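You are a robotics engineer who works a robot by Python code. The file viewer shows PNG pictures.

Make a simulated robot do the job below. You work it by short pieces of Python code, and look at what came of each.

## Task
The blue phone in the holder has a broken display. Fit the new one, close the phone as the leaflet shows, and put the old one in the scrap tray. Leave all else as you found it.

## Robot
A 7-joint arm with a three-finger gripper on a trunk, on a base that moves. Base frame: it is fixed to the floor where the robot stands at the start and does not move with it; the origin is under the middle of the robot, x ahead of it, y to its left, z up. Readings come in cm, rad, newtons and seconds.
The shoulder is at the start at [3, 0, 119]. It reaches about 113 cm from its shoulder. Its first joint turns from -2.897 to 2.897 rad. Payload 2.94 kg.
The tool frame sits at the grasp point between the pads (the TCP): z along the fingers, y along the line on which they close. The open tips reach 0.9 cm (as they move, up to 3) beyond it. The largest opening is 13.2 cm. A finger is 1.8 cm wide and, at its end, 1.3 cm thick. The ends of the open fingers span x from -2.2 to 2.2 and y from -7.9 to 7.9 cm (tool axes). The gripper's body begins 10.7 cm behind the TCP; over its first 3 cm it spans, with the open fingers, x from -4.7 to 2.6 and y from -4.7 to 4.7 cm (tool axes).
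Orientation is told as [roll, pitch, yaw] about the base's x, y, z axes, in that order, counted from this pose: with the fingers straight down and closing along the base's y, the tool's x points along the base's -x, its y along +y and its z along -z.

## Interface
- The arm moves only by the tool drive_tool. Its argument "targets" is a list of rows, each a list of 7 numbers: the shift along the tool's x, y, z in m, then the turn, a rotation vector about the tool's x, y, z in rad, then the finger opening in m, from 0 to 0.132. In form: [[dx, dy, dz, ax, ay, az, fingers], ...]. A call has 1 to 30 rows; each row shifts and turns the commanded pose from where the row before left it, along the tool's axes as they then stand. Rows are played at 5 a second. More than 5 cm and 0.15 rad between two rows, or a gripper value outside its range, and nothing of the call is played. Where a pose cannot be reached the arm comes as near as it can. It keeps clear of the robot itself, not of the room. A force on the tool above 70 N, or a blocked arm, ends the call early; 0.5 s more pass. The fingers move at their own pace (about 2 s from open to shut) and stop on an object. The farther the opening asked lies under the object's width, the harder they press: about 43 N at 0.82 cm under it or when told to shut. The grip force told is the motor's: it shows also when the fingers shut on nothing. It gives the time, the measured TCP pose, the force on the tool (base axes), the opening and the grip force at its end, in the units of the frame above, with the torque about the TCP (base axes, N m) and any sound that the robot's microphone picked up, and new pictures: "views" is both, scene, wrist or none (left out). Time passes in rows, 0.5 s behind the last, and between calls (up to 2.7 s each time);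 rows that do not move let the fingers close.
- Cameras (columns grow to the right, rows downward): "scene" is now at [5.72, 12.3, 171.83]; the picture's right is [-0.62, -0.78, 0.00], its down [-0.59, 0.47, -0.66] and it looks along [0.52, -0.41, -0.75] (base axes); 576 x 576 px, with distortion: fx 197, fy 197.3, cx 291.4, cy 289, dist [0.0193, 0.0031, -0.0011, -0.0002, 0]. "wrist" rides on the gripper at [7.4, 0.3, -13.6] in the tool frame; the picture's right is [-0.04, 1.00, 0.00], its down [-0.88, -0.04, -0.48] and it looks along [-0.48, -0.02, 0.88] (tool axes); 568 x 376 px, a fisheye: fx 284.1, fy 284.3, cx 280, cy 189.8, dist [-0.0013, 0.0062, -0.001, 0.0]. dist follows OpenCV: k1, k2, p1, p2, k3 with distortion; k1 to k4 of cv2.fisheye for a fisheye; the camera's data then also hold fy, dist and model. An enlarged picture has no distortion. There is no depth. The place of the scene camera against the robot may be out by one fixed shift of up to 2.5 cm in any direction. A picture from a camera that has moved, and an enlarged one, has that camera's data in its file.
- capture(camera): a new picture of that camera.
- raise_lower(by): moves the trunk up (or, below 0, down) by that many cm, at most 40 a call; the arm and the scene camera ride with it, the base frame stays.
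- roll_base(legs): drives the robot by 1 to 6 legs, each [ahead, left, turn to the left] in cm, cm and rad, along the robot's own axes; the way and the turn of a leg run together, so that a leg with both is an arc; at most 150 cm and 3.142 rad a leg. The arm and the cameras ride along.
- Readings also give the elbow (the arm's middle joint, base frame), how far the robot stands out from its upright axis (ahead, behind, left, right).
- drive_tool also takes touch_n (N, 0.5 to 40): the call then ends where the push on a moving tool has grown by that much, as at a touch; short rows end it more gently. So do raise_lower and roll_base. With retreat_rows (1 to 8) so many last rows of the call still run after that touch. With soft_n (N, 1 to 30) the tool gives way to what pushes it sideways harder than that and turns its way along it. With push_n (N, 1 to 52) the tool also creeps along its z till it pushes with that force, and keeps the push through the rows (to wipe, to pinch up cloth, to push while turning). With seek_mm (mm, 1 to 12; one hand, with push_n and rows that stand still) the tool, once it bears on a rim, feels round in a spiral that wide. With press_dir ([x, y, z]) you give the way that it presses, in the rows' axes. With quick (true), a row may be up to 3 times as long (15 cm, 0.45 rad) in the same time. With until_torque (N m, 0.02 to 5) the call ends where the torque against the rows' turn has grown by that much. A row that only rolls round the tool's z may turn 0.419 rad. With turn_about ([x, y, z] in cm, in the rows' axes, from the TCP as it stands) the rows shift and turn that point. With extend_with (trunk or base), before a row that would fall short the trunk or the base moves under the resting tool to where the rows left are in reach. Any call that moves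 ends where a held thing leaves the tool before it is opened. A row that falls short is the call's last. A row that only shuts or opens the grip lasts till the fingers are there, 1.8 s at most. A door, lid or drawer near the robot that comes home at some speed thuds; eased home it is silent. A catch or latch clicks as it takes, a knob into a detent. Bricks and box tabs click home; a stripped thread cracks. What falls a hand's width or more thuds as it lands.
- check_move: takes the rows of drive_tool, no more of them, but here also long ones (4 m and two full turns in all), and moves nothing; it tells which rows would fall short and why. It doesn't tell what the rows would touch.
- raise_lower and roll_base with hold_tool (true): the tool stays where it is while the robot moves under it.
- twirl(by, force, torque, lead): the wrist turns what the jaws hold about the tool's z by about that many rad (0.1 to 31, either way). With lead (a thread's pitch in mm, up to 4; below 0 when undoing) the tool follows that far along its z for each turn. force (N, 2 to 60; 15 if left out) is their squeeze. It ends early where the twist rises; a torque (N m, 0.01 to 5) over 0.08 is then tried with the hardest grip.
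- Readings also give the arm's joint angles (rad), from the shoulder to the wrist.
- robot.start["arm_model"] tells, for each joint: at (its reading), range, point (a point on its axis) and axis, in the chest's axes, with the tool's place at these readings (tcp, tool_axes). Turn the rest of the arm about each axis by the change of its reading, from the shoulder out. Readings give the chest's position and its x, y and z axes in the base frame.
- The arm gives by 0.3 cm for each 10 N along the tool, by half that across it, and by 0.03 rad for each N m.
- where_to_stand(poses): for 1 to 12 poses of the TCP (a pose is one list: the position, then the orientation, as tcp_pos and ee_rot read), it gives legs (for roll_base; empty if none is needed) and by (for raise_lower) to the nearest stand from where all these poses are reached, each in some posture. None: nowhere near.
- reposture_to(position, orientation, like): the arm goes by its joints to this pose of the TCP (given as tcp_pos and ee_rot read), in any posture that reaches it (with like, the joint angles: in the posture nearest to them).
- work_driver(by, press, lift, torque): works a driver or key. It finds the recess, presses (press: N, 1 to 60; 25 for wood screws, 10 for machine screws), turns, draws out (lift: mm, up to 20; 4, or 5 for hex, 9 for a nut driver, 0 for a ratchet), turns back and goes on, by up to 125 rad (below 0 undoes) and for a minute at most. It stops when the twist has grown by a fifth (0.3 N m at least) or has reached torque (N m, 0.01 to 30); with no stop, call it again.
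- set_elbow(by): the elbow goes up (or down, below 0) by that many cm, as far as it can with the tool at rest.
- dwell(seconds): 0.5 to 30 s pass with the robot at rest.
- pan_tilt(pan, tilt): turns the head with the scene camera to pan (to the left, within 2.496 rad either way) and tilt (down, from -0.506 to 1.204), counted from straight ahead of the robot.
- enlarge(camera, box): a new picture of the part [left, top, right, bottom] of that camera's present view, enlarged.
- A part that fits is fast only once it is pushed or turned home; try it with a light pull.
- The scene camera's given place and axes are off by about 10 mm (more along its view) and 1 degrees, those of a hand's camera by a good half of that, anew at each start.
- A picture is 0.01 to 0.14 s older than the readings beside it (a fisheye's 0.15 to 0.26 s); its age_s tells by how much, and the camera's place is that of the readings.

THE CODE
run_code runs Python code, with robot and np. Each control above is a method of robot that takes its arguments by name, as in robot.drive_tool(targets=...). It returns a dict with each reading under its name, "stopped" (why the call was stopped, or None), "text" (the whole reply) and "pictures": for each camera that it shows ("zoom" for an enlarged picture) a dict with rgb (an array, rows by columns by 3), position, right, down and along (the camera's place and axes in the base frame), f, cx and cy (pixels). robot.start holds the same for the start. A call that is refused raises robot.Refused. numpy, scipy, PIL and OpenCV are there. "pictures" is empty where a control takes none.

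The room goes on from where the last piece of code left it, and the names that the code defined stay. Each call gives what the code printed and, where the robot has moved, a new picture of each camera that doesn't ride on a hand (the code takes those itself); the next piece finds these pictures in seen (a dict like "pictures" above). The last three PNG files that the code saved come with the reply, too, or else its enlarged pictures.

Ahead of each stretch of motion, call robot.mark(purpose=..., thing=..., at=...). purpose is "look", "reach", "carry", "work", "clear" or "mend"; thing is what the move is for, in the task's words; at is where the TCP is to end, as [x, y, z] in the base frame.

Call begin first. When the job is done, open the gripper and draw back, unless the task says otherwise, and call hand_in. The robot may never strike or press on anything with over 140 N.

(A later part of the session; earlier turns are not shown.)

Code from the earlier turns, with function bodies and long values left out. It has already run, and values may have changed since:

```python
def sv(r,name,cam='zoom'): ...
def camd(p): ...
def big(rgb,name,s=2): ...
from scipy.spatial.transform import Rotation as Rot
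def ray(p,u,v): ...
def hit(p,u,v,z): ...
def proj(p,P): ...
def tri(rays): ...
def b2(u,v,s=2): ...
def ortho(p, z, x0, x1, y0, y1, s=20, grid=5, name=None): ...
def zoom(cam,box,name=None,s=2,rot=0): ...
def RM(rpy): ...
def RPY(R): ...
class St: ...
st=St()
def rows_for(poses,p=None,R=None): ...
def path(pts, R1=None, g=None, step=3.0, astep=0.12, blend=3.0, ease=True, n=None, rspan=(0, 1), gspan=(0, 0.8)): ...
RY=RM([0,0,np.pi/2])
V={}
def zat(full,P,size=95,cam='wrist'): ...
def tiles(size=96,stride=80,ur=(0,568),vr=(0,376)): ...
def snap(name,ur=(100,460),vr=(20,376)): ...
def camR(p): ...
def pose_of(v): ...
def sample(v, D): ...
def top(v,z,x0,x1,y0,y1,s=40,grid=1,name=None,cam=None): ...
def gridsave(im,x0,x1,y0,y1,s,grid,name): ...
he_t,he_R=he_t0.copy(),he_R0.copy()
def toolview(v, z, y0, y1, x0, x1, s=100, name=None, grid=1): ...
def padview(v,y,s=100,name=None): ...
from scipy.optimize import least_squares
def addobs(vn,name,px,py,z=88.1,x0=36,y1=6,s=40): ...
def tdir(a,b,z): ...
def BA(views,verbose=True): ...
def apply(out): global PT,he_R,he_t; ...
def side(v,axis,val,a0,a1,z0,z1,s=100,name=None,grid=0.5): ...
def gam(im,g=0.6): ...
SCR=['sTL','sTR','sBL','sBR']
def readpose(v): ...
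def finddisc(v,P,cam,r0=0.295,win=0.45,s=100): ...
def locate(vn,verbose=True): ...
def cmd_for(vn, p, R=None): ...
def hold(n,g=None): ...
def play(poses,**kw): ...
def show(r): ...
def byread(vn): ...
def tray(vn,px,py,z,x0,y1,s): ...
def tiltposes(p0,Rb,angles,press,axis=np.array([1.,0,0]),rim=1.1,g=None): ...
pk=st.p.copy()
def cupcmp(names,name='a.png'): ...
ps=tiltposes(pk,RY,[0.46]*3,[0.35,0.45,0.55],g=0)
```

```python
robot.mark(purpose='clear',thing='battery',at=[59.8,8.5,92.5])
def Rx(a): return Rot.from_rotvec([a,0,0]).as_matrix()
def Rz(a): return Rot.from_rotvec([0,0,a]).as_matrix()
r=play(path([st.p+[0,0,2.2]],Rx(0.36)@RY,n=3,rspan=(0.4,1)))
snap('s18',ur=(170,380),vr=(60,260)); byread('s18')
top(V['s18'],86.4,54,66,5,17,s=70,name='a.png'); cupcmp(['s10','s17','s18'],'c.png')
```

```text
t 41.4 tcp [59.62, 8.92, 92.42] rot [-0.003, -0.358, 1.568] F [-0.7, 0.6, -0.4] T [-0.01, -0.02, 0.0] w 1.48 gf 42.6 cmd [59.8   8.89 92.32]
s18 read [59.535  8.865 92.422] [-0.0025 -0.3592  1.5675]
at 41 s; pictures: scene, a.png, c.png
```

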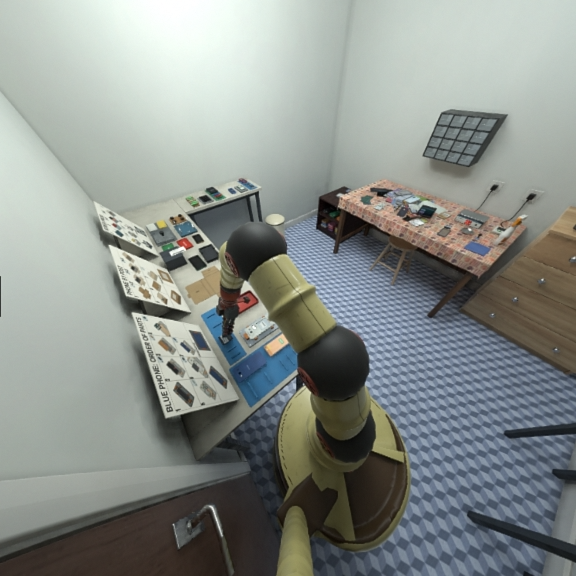

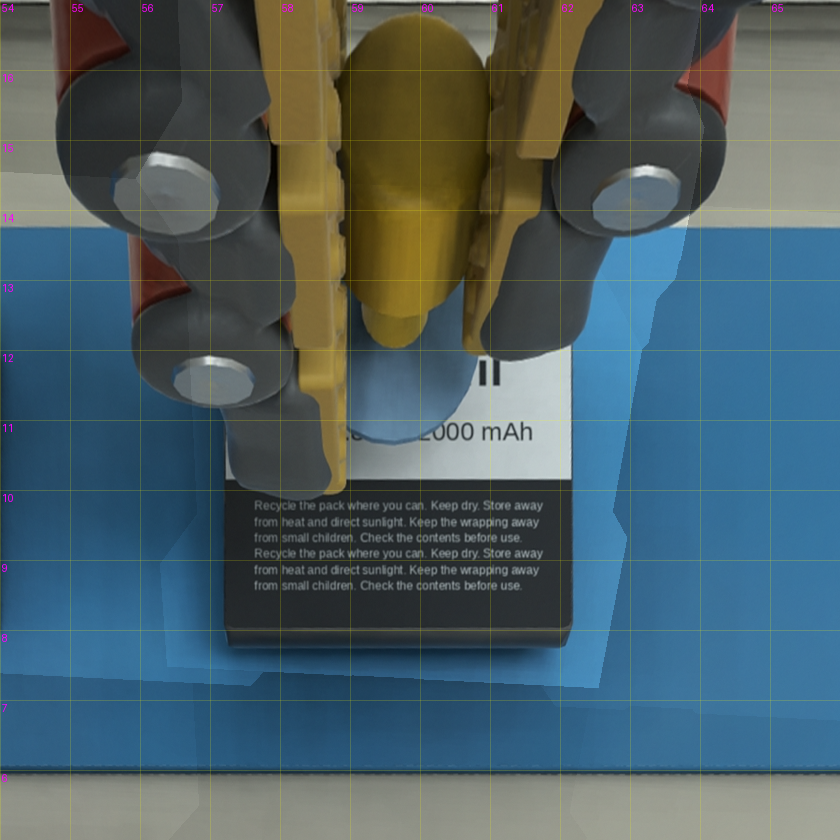

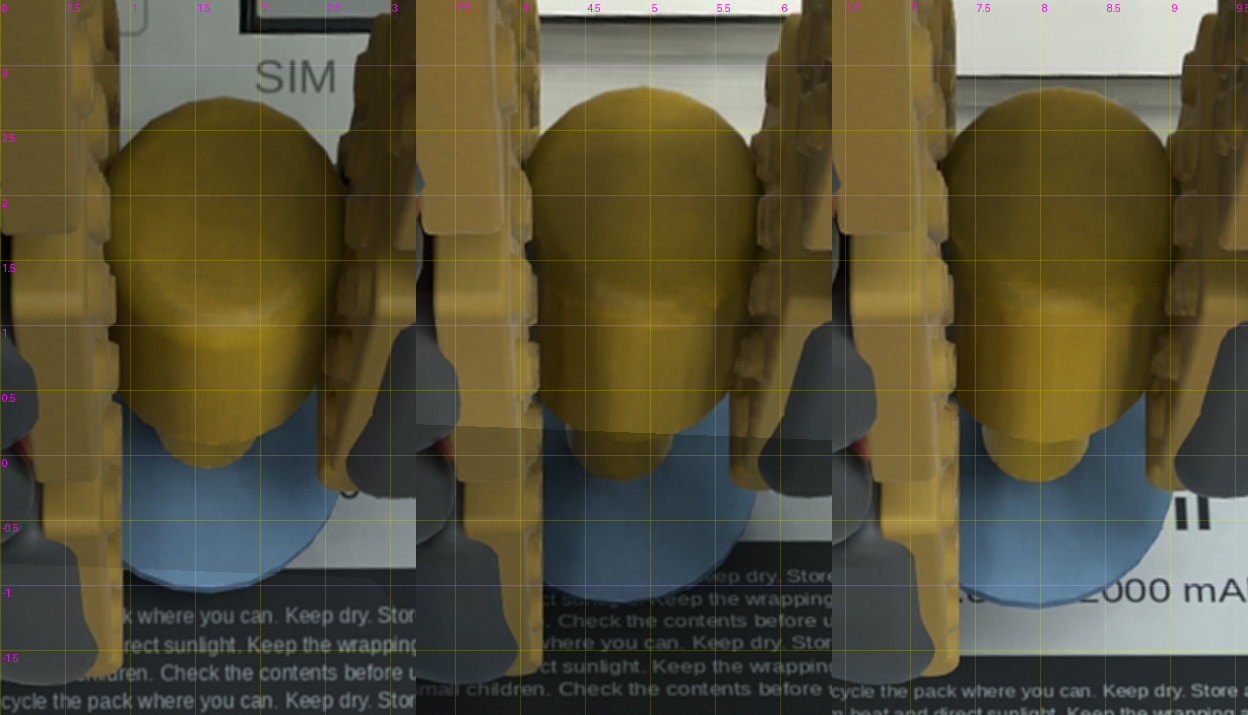

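```python
import itertools
def locate(vn,verbose=True,use=None):
    v=V[vn]; pt0,Rt0=readpose(v); pt0=(pt0+np.array(v['r']['tcp_pos']))/2; cam=(pt0+Rt0@he_t,Rt0@he_R)
    D={};scs=[]
    for n in (use or SCR):
        with np.errstate(all='ignore'): q,sc=finddisc(v,PT[n],cam)
        scs.append(round(sc,2))
        if sc>0.42: d=(q-cam[0])@cam[1]; D[n]=d/np.linalg.norm(d)
    def mk(e): return pt0+e[:3],Rot.from_rotvec(e[3:]).as_matrix()@Rt0
    def fit(keys):
        def res(e):
            pt,Rt=mk(e); c,Rc=pt+Rt@he_t,Rt@he_R; r=[e[:3]/0.1,e[3:]/0.002]
            for n in keys: q=(PT[n]-c)@Rc; r.append((q/np.linalg.norm(q)-D[n])/0.0003)
            return np.concatenate(r)
        return least_squares(res,np.zeros(6))
    best=None
    for k in range(len(D),-1,-1):
        for keys in itertools.combinations(D,k):
            s=fit(keys); sc=s.cost+7*(len(D)-k)
            if best is None or sc<best[0]: best=(sc,s,keys)
    _,s,keys=best; pt,Rt=mk(s.x); v['tool']=(pt,Rt); v['cam']=(pt+Rt@he_t,Rt@he_R)
    if verbose: print(vn,scs,keys,'cost %.1f'%s.cost,'tool',pt.round(3),RPY(Rt).round(4),'| read',pt0.round(2),'| cmd',v['p'].round(2),RPY(v['R']).round(4))
    return pt,Rt
CUPT=np.array([0.11,0.02,4.27]); CT=0.068; RC=Rx(CT)@RY
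def tcp_for(c,R=None): return np.array(c,float)-(RC if R is None else R)@CUPT
def cup_at(vn): pt,Rt=V[vn]['tool']; return pt+Rt@CUPT
MFC=np.array([53.885,-5.7])
robot.mark(purpose='reach',thing='mid-frame, with the suction cup',at=list(tcp_for(np.r_[MFC,87.3])))
play(path([st.p+[-0.7,-2,1.8],tcp_for(np.r_[MFC,90.2]),tcp_for(np.r_[MFC,88.0])+[0.1,0,0]],RC,step=2.2,blend=2.0,rspan=(0,0.8)))
snap('s19',ur=(170,380),vr=(20,300)); locate('s19'); print(cup_at('s19'))
top(V['s19'],87.32,48,60,-13,1,s=75,name='a.png');
```

```text
t 44.1 tcp [53.97, -5.87, 92.44] rot [0.0, -0.064, 1.575] F [0.7, -1.3, -0.3] T [-0.01, 0.01, -0.01] w 1.48 gf 42.7 cmd [54.   -5.88 92.27]
s19 [0.21, 0.4, 0.57, 0.74] ('sBL', 'sBR') cost 0.8 tool [53.957 -5.898 92.495] [ 0.0032 -0.0652  1.5741] | read [53.91 -5.85 92.46] | cmd [54.   -5.88 92.27] [ 0.     -0.068   1.5708]
[53.92332249 -5.72948149 88.22684589]
at 44 s; pictures: scene, a.png
```

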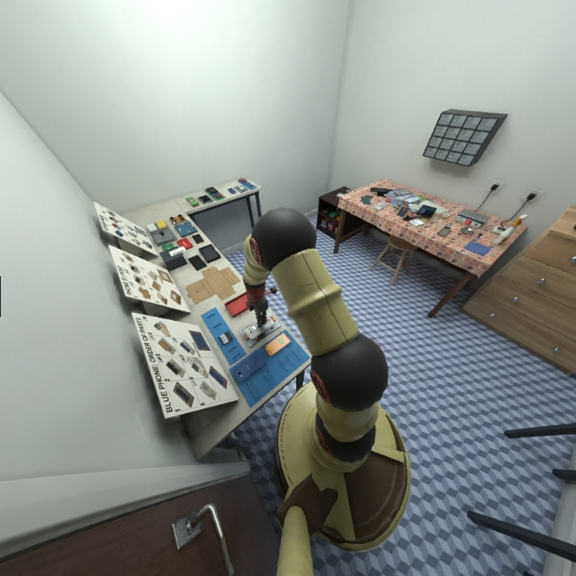

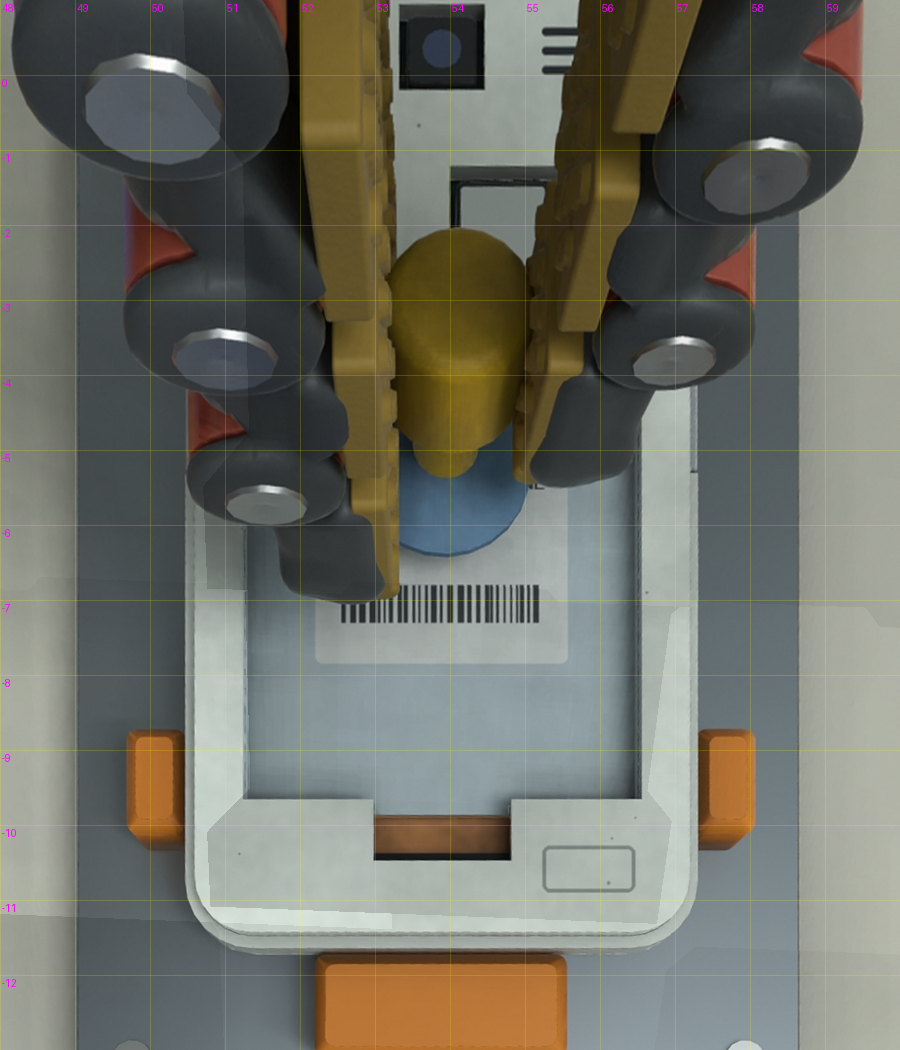

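```python
def down(d,touch,dxy=(0,0),first=0.45,stp=0.12,R=None):
    R=st.R if R is None else R
    q=st.p+[dxy[0],dxy[1],-first]
    n=int(np.ceil((d-first)/stp))
    return play([(q,R,st.g)]+[(q+[0,0,-(d-first)*i/n],R,st.g) for i in range(1,n+1)],touch_n=touch)
robot.mark(purpose='work',thing='mid-frame: press the cup on and pull it out',at=list(tcp_for(np.r_[MFC,89.3])))
r=down(1.35,8)
snap('s20',ur=(170,380),vr=(20,300)); locate('s20'); print(cup_at('s20'))
r=play(path([st.p+[0,0,2.0]],n=8,ease=False),touch_n=25)
snap('s21',ur=(170,380),vr=(20,300)); locate('s21')
big(V['s21']['full']['rgb'],'a.png'); zoom('scene',[236,304,284,352],'b.png');
```

```text
t 46.5 tcp [54.04, -5.92, 91.55] rot [0.003, -0.069, 1.574] F [-1.2, 1.4, 1.7] T [0.09, 0.04, -0.02] w 1.48 gf 43.2 cmd [54.   -5.88 91.55]
    stopped in row 9: the force on the tool changed by as much as was asked; the commanded pose now lies on the row's line, as far along as the tool got
s20 [0.21, 0.15, 0.55, 0.73] ('sBL', 'sBR') cost 0.5 tool [53.909 -5.85  91.597] [ 0.0036 -0.0667  1.5739] | read [53.95 -5.88 91.52] | cmd [54.   -5.88 91.55] [ 0.     -0.068   1.5708]
[53.87325039 -5.67473284 87.32950065]
t 49.0 tcp [54.01, -5.87, 93.59] rot [0.001, -0.065, 1.574] F [0.3, 0.1, -0.4] T [-0.02, 0.02, 0.01] w 1.48 gf 42.9 cmd [54.   -5.88 93.55]
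    heard: pop
s21 [0.41, 0.23, 0.62, 0.75] ('sBL', 'sBR') cost 0.7 tool [53.947 -5.946 93.53 ] [ 0.0037 -0.0636  1.5738] | read [53.98 -5.9  93.63] | cmd [54.   -5.88 93.55] [ 0.     -0.068   1.5708]
12.03 times;;
at 49 s; pictures: scene, a.png, b.png
```

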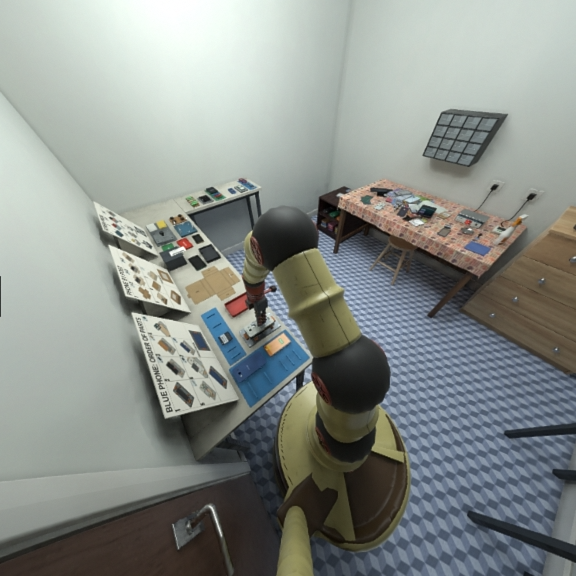

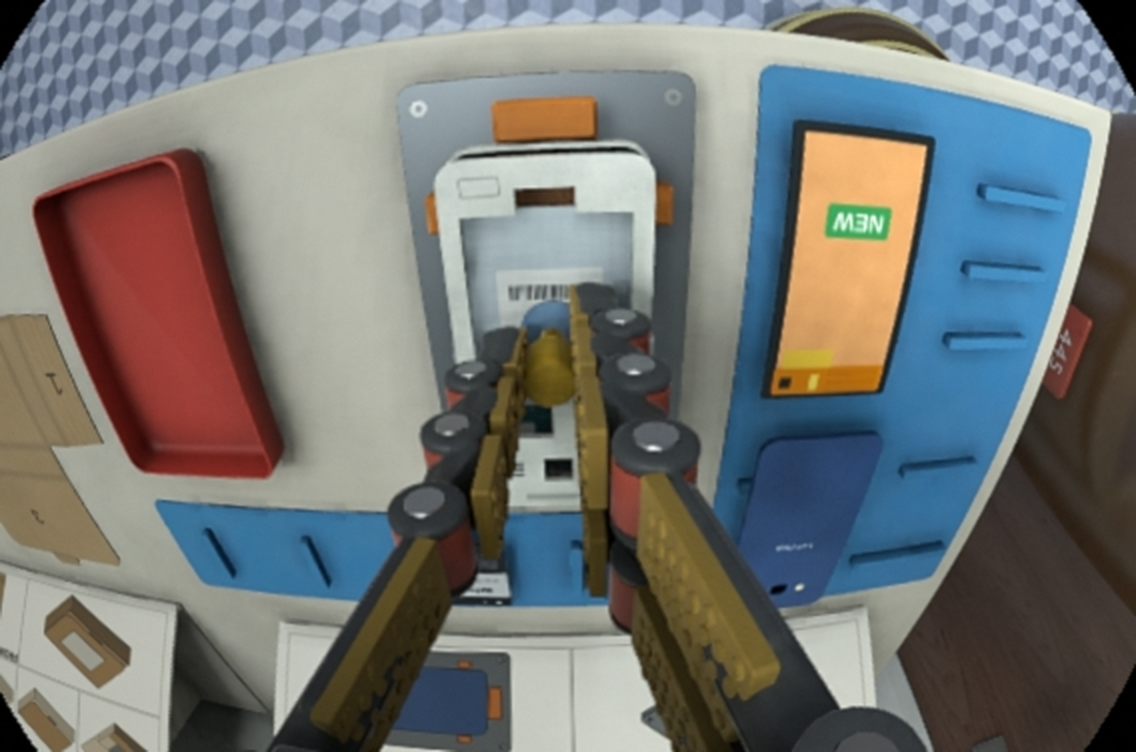

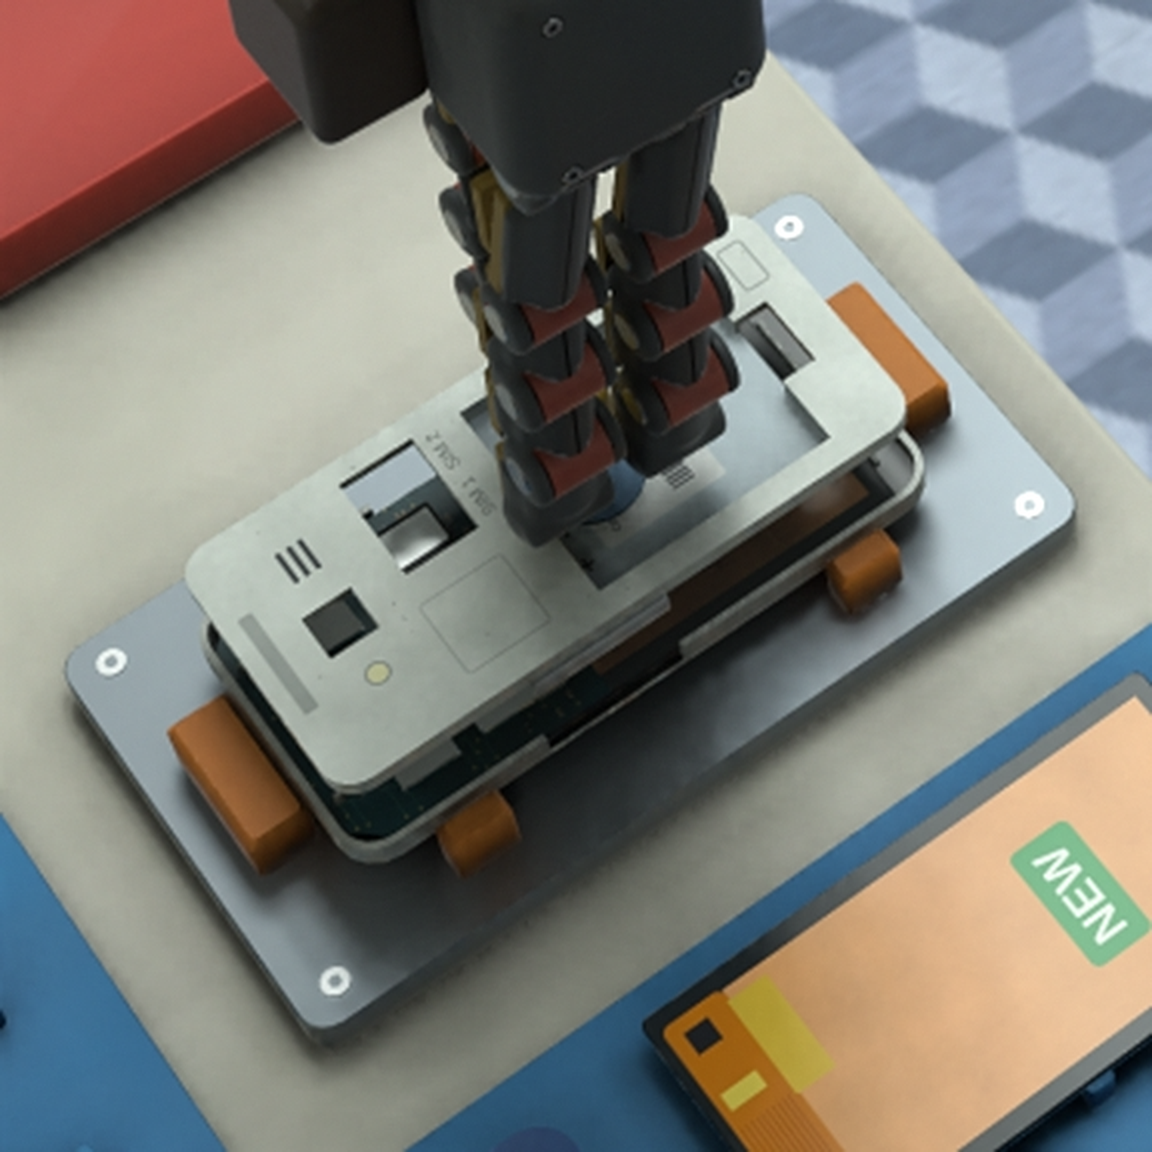

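```python
MFM=np.array([32.55,7.85])
robot.mark(purpose='carry',thing='mid-frame to the mat',at=list(tcp_for(np.r_[MFM,86.05])))
play(path([st.p+[-1.5,1,0.7],tcp_for(np.r_[MFM,89.8]),tcp_for(np.r_[MFM,86.65])],RC,step=2.2,blend=2.5))
r=down(1.2,4,first=0.3)
snap('s22',ur=(150,420),vr=(20,330)); byread('s22'); print(cup_at('s22'))
top(V['s22'],86.45,26,46,0,18,s=50,name='a.png'); zoom('scene',[222,352,278,408],'b.png');
```

```text
t 52.7 tcp [32.51, 7.76, 90.79] rot [0.001, -0.065, 1.574] F [0.2, 0.1, 0.4] T [0.0, 0.03, 0.0] w 1.48 gf 41.9 cmd [32.57  7.67 90.92]
t 54.4 tcp [32.49, 7.82, 90.3] rot [0.003, -0.065, 1.574] F [-0.9, -0.1, 2.3] T [0.02, 0.04, -0.02] w 1.48 gf 42.5 cmd [32.57  7.67 90.3 ]
    stopped in row 6: the force on the tool changed by as much as was asked; the commanded pose now lies on the row's line, as far along as the tool got
s22 read [32.438  7.807 90.357] [ 0.0038 -0.0634  1.5745]
[32.40101612  7.96736725 86.08863991]
10.32 times;;
at 54 s; pictures: scene, a.png, b.png
```

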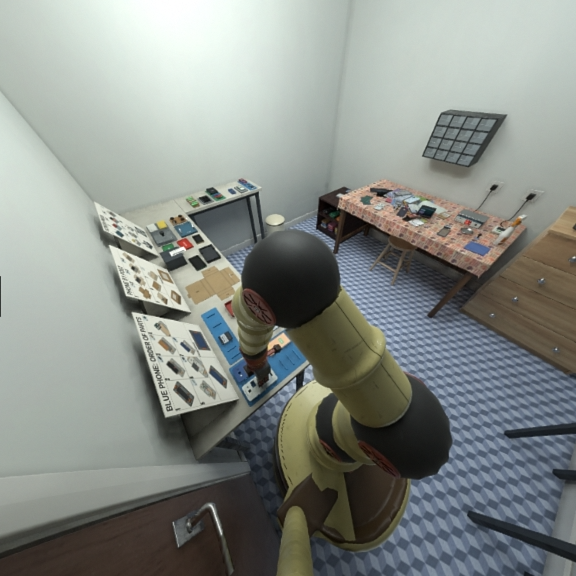

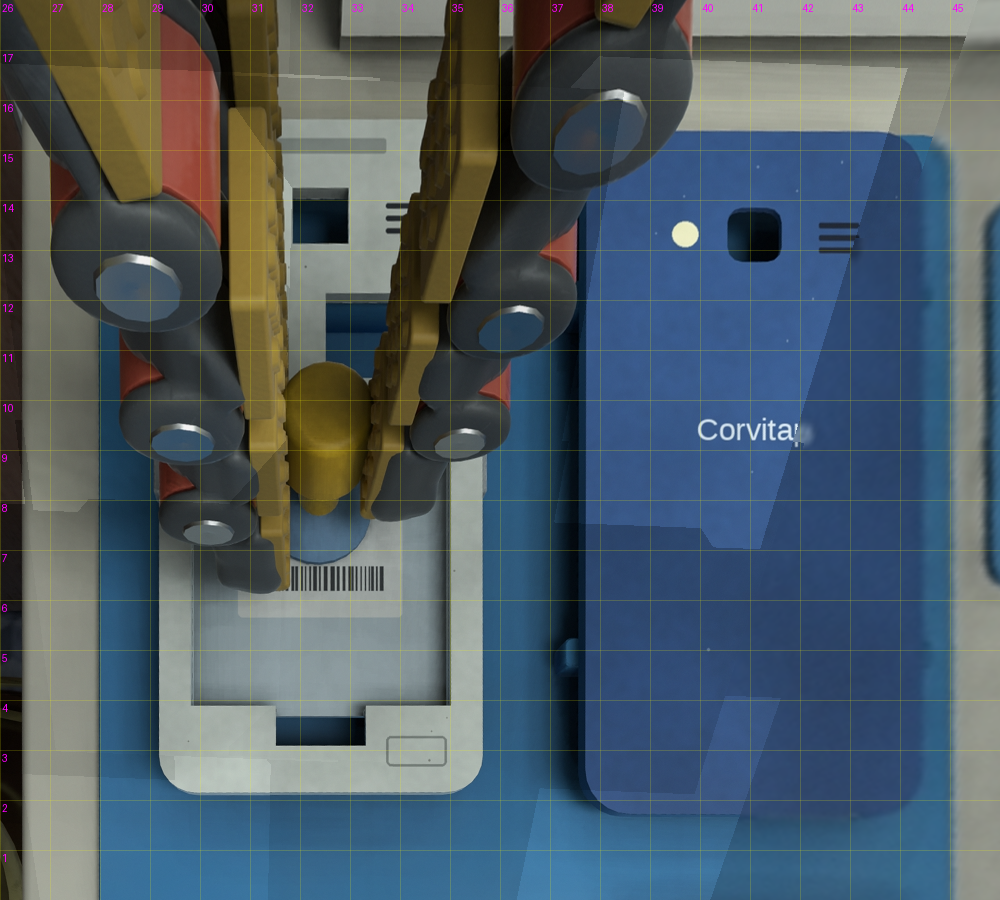

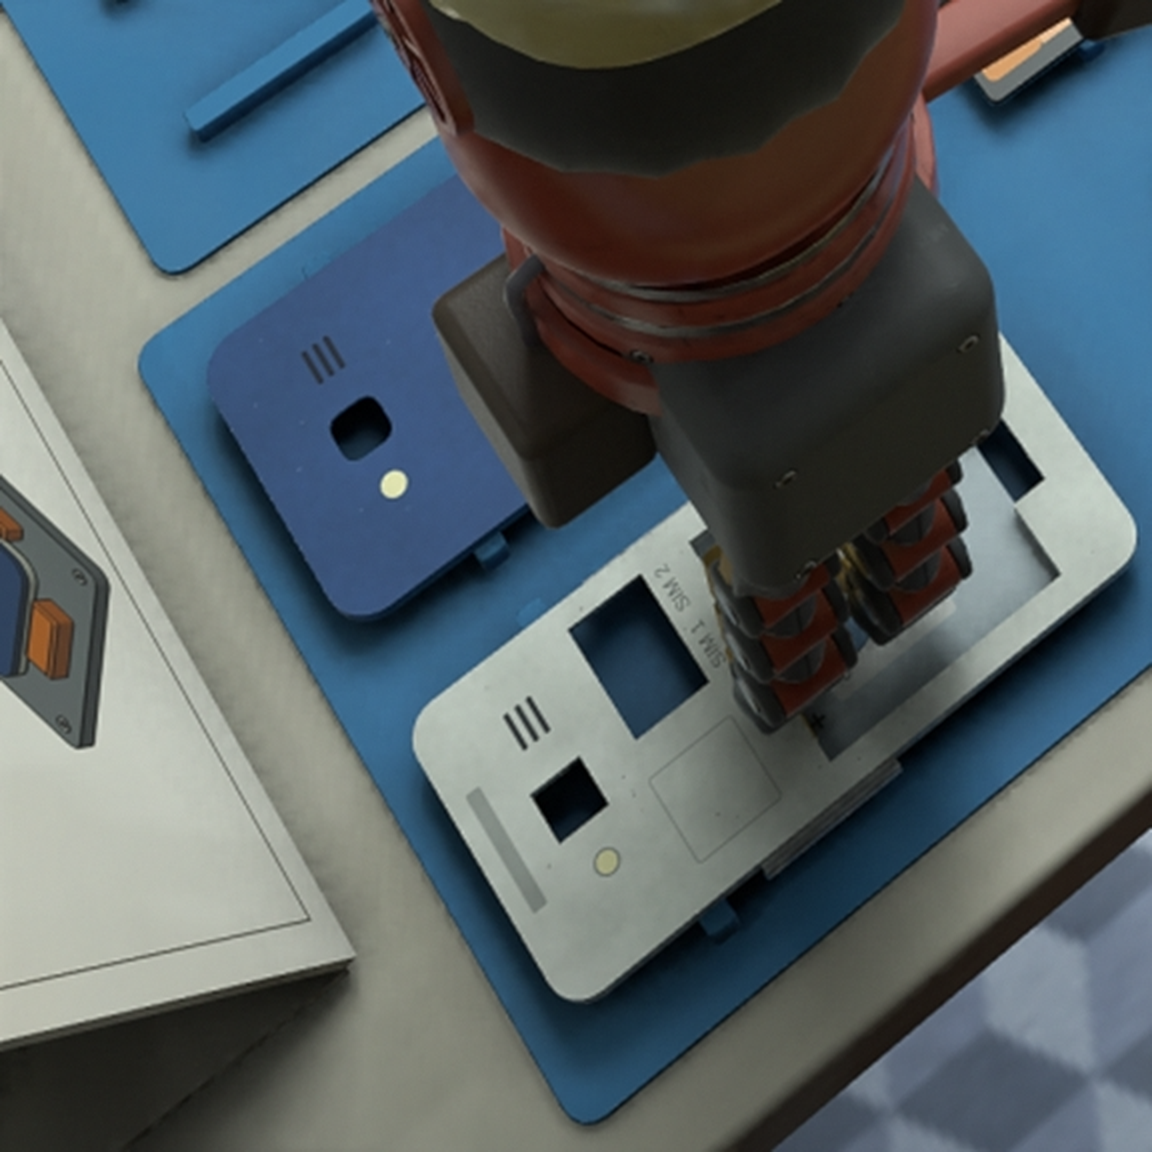

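```python
def peelposes(angles,press,axis=np.array([1.,0,0])):
    p0=st.p.copy(); Rb=st.R.copy(); lean=np.cross(axis,[0,0,1.]); piv=p0+Rb@CUPT+lean*1.1; out=[]
    for a,pr in zip(angles,press):
        M=Rot.from_rotvec(axis*a).as_matrix(); out.append((piv+M@(p0-piv)+[0,0,-pr],M@Rb,st.g))
    return out
ps=peelposes([0.02,0.09,0.17,0.25,0.32,0.36],[0.25,0.33,0.38,0.42,0.42,0.42])
print(robot.check_move(targets=rows_for(ps))['text'])
robot.mark(purpose='work',thing='peel the suction cup off the mid-frame',at=list(ps[-1][0]))
play(ps)
snap('s23',ur=(170,380),vr=(60,300)); byread('s23')
top(V['s23'],86.45,26,40,0,18,s=50,name='a.png'); zoom('scene',[222,352,278,408],'b.png'); cupcmp(['s10','s18','s23'],'c.png')
```

```text
every row is in reach
t 55.8 tcp [32.42, 6.15, 90.31] rot [0.003, -0.429, 1.571] F [0.4, 3.2, 6.3] T [0.12, -0.01, 0.04] w 1.44 gf 43.0 cmd [32.57  6.11 89.93]
s23 read [32.431  6.167 90.305] [ 0.0038 -0.4287  1.5712]
10.32 times;;
at 56 s; pictures: scene, a.png, b.png, c.png
```

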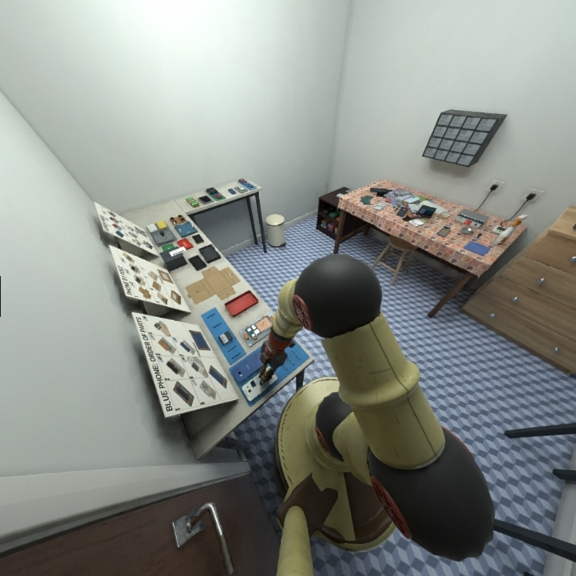

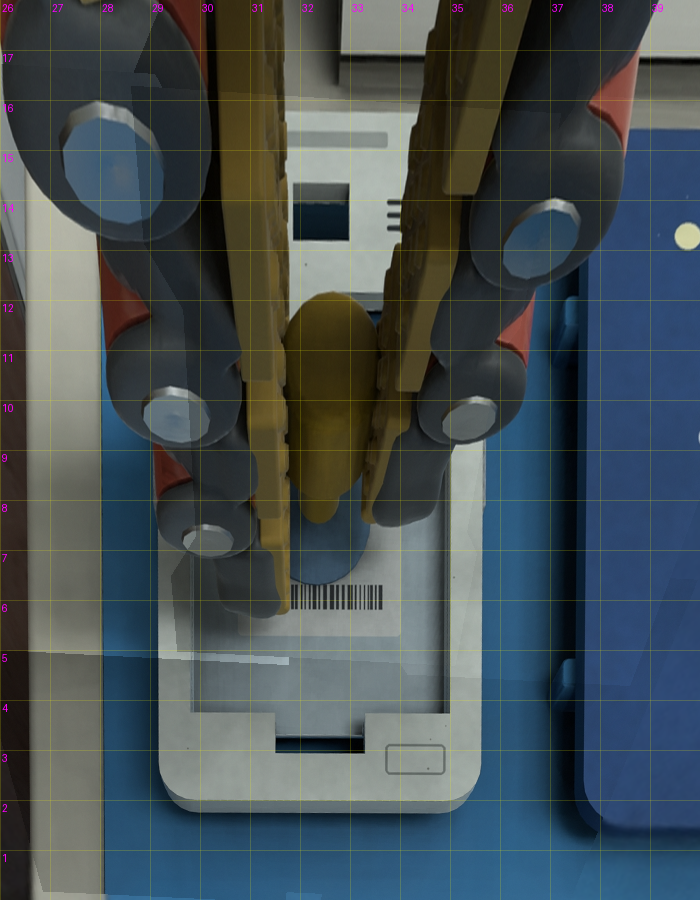

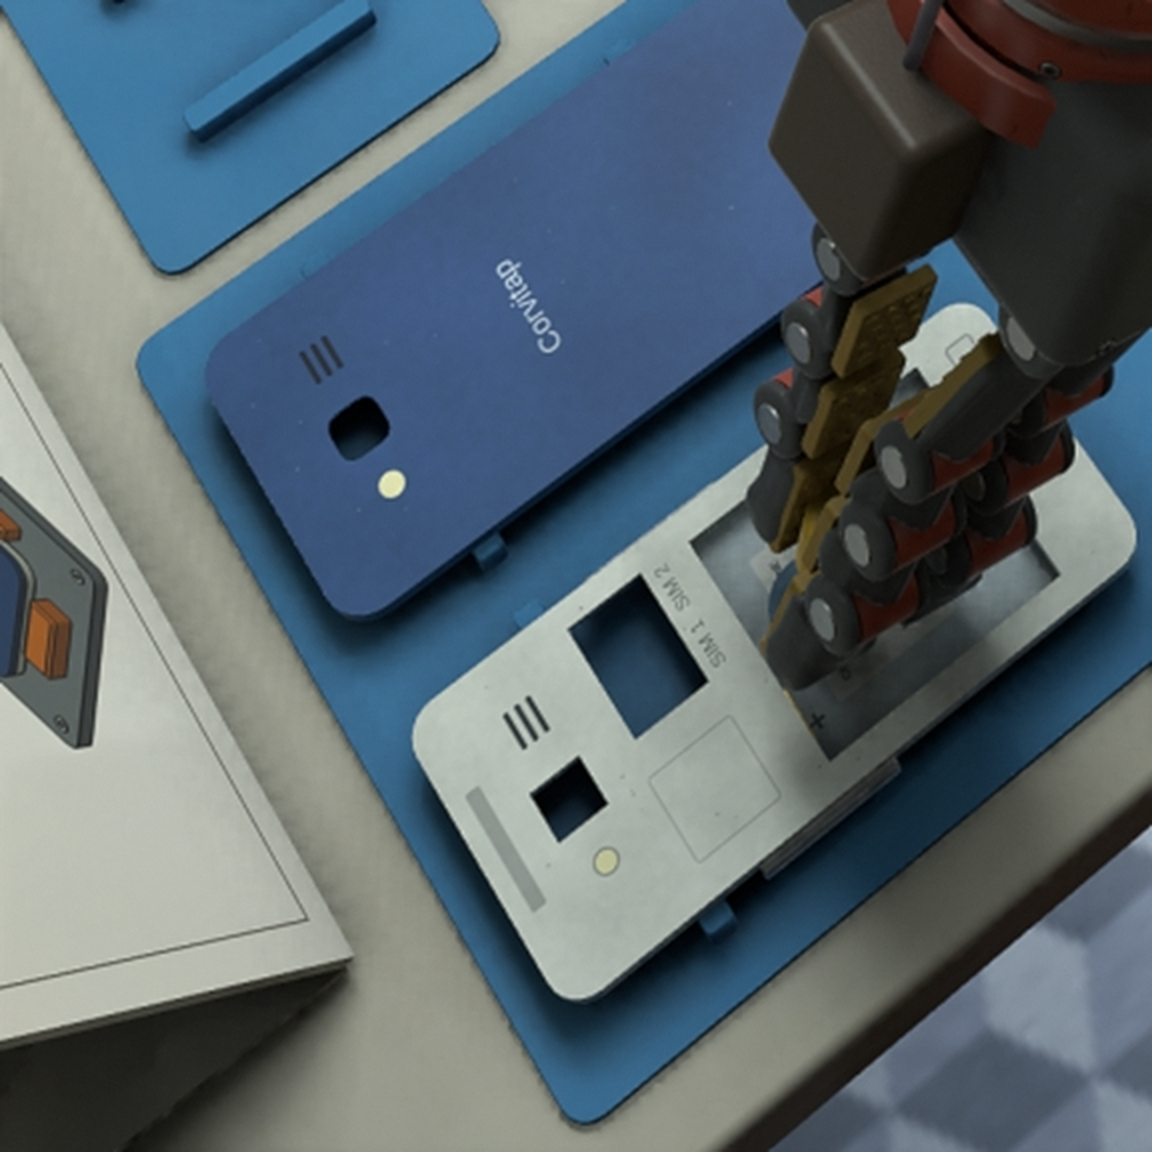

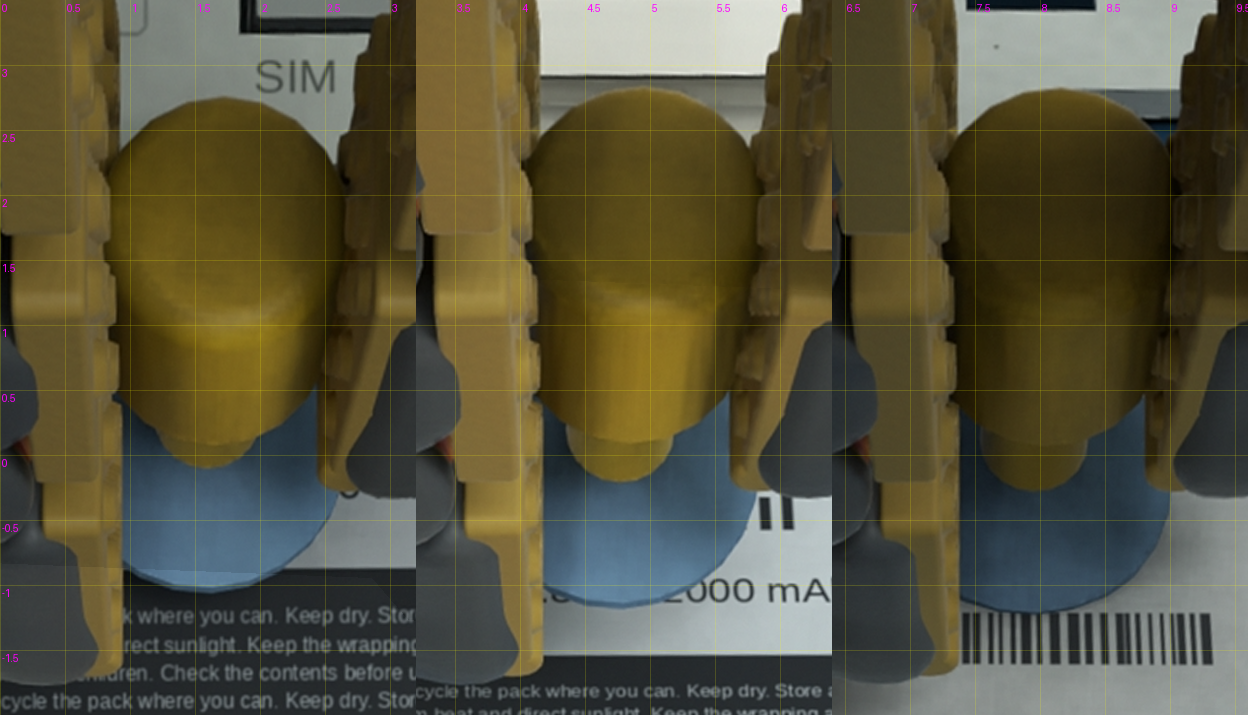

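```python
print(st.last['text'])
Sb=zoom('scene',[238,308,280,350],'a.png')
ortho(Sb,88.5,46,62,-16,4,s=50,grid=1,name='b.png');
```

```text
t: 55.8
tcp_pos: [32.42, 6.15, 90.31]
ee_rot: [0.003, -0.429, 1.571]
wrist_force: [0.4, 3.2, 6.3]
torque: [0.12, -0.01, 0.04]
gripper_width: 1.44
gripper_force: 43.0
joint angles: [0.169, -0.367, 1.197, 1.951, 0.815, 0.6, -2.477]
elbow: [14.25, -1.81, 151.81]
joints allow a turn about the tool's z of: [6.109, -0.698]
trunk travel left (down, up): [-25.4, 28.6]
robot x, y, heading: [0.21, 0.08, 0.0]
stands out: [39.1, 27.0, 27.0, 27.0]
chest position: [0.28, 0.04, 118.9]
chest axes: [[1.0, 0.0001, -0.0021], [-0.0001, 1.0, -0.0007], [0.0021, 0.0007, 1.0]]
head pan, tilt: [-0.67, 0.848]
13.73 times;;
at 56 s; pictures: a.png, b.png
```

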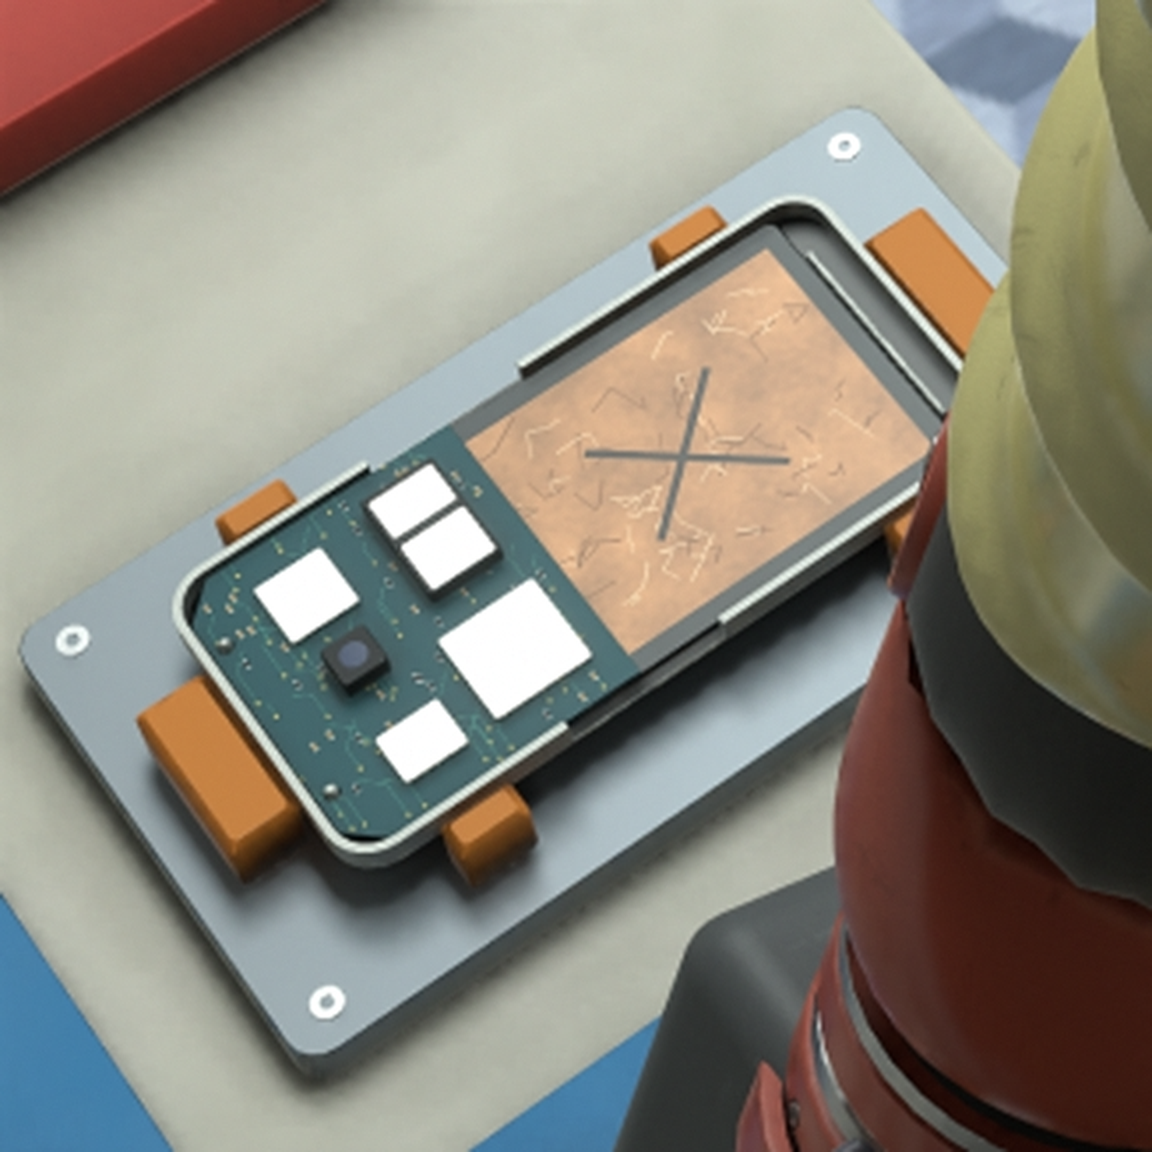

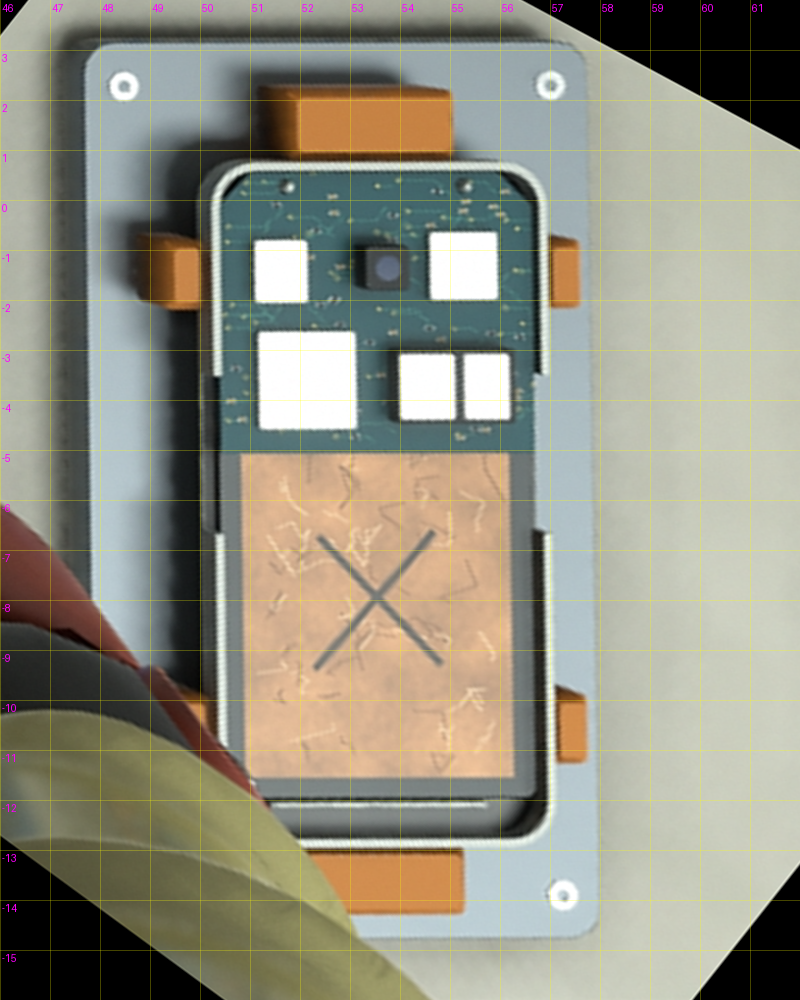

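```python
robot.mark(purpose='clear',thing='mid-frame',at=list(st.p+[0,0,2.3]))
play(path([st.p+[0,0,2.3]],Rx(0.34)@RY,n=3,rspan=(0.4,1)))
snap('s24',ur=(200,360),vr=(90,260)); byread('s24')
top(V['s24'],86.45,26,40,0,18,s=40,name='a.png'); cupcmp(['s10','s18','s24'],'c.png')
```

```text
t 57.1 tcp [32.38, 6.1, 92.27] rot [0.002, -0.335, 1.57] F [0.6, 0.2, -0.1] T [-0.01, 0.02, -0.02] w 1.44 gf 42.5 cmd [32.57  6.11 92.23]
s24 read [32.323  6.031 92.279] [ 0.0034 -0.3339  1.5697]
at 57 s; pictures: scene, a.png, c.png
```

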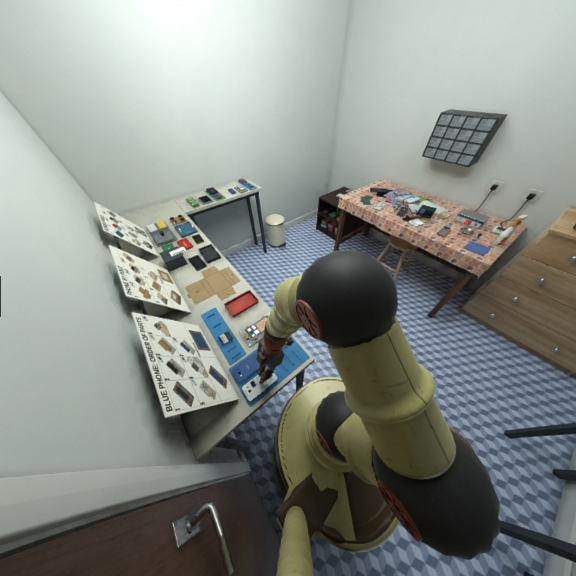

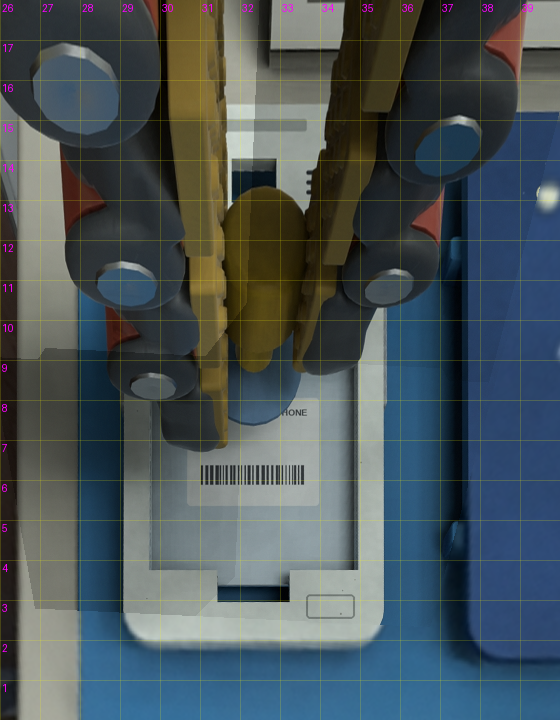

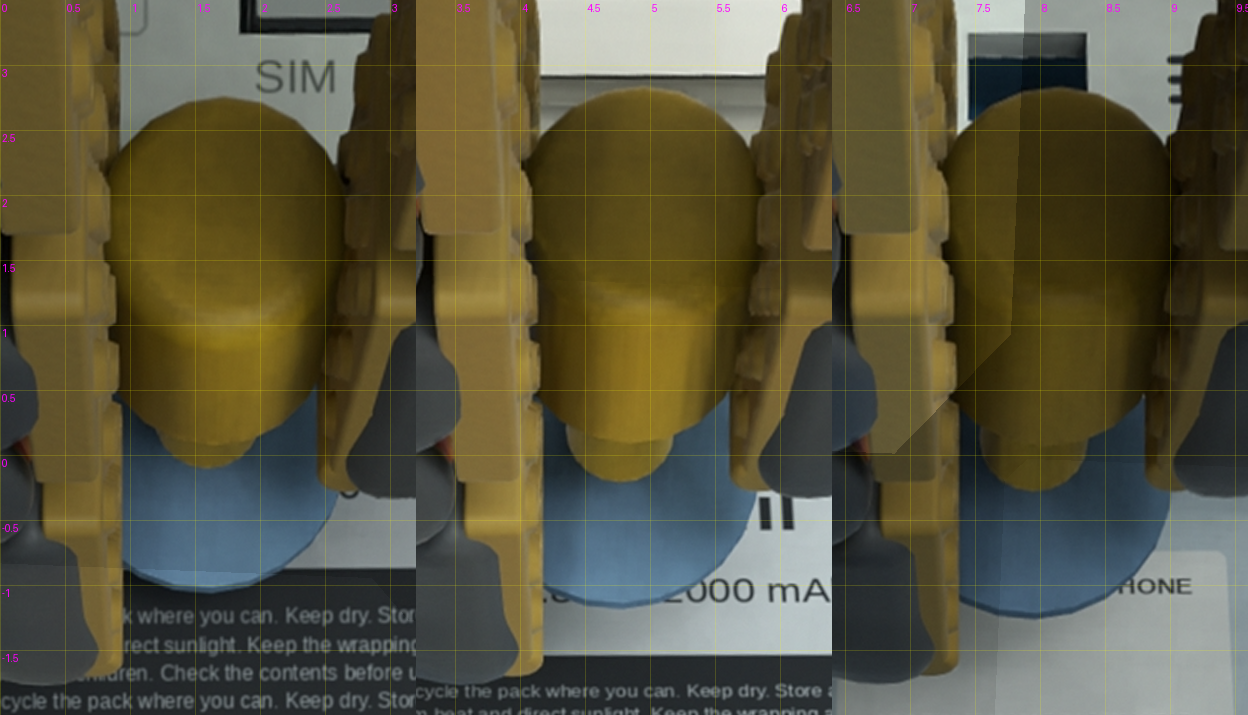

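```python
def cupmeas(vn):
    s=130; im=toolview(V[vn],4.27,-1.6,1.6,-2,3.5,s=s).astype(float)
    yel=(im[...,0]-im[...,2])/(im[...,0]+im[...,2]+10)
    def edges(a):
        c=int((a+1.6)*s); col=yel[:,c-8:c+9].mean(1); m=col>0.28; i=330
        j=i
        while m[j]: j-=1
        k=i
        while m[k]: k+=1
        return 3.5-(j+0.5)/s,3.5-(k-0.5)/s
    return edges(0.13)[0],edges(-0.02)[1]
C0=cupmeas('s10')
def cupfit(vn,setit=True):
    global CT,RC,CUPT
    t,sm=cupmeas(vn); dt=(t-C0[0])*0.82; ds=(sm-C0[1])*0.97
    phi=(dt-ds)/2.11; b=0.04+ds-0.70*phi
    print(vn,'cup tilt %.3f foot offset %.3f'%(phi,b))
    if setit: CT=phi; RC=Rx(CT)@RY; CUPT=np.array([-b,0.02,CUPT[2]])
for k in ('s13','s15','s18','s21','s24'): cupfit(k)
def snap(name,ur=(100,460),vr=(20,376),pts=()):
    full=robot.capture(camera='wrist')['pictures']['wrist']
    T=tiles(ur=ur,vr=vr)
    for P in [PT[n] for n in SCR]+list(pts):
        u,v=proj(full,P)
        if 50<u<518 and -35<v<370:
            inside=ur[0]+10<u<ur[1]-10 and vr[0]+10<v<vr[1]-10
            if not inside:
                vv=float(np.clip(v,5,371))
                try: T.append(robot.enlarge(camera='wrist',box=[float(u-42),vv-5,float(u+42),vv+5])['pictures']['zoom'])
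                except robot.Refused as e: print('ref',e)
    V[name]=dict(full=full,T=T,r=st.last,p=st.p.copy(),R=st.R.copy())
    return V[name]
CAN=np.array([52.3,-2.28])
robot.mark(purpose='reach',thing='board, with the suction cup',at=list(tcp_for(np.r_[CAN,87.45])))
play(path([st.p+[2,-0.5,2.2],tcp_for(np.r_[CAN,90.6]),tcp_for(np.r_[CAN,89.4])+[0.1,0,0]],RC,step=2.6,blend=2.0,rspan=(0,0.8)))
snap('s25',ur=(150,380),vr=(20,300)); locate('s25'); print(cup_at('s25'))
top(V['s25'],87.45,48,60,-13,4,s=65,name='a.png'); print(st.last['joint angles'])
```

```text
s13 cup tilt 0.000 foot offset 0.040
s15 cup tilt 0.059 foot offset -0.076
s18 cup tilt 0.079 foot offset -0.120
s21 cup tilt 0.073 foot offset -0.108
s24 cup tilt 0.105 foot offset -0.197
t 59.8 tcp [52.32, -2.63, 93.71] rot [-0.001, -0.104, 1.574] F [0.8, 0.6, -0.6] T [0.01, 0.01, -0.02] w 1.44 gf 43.0 cmd [52.42 -2.53 93.67]
s25 [0.36, 0.75, 0.75, 0.74] ('sTR', 'sBL', 'sBR') cost 1.4 tool [52.192 -2.441 93.879] [-0.0021 -0.1048  1.5741] | read [52.19 -2.52 93.77] | cmd [52.42 -2.53 93.67] [ 0.     -0.1047  1.5708]
[52.17958697 -2.19050852 89.61170913]
[0.108, 0.072, 0.829, 1.62, 0.178, 0.634, -1.827]
at 60 s; pictures: scene, a.png
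```

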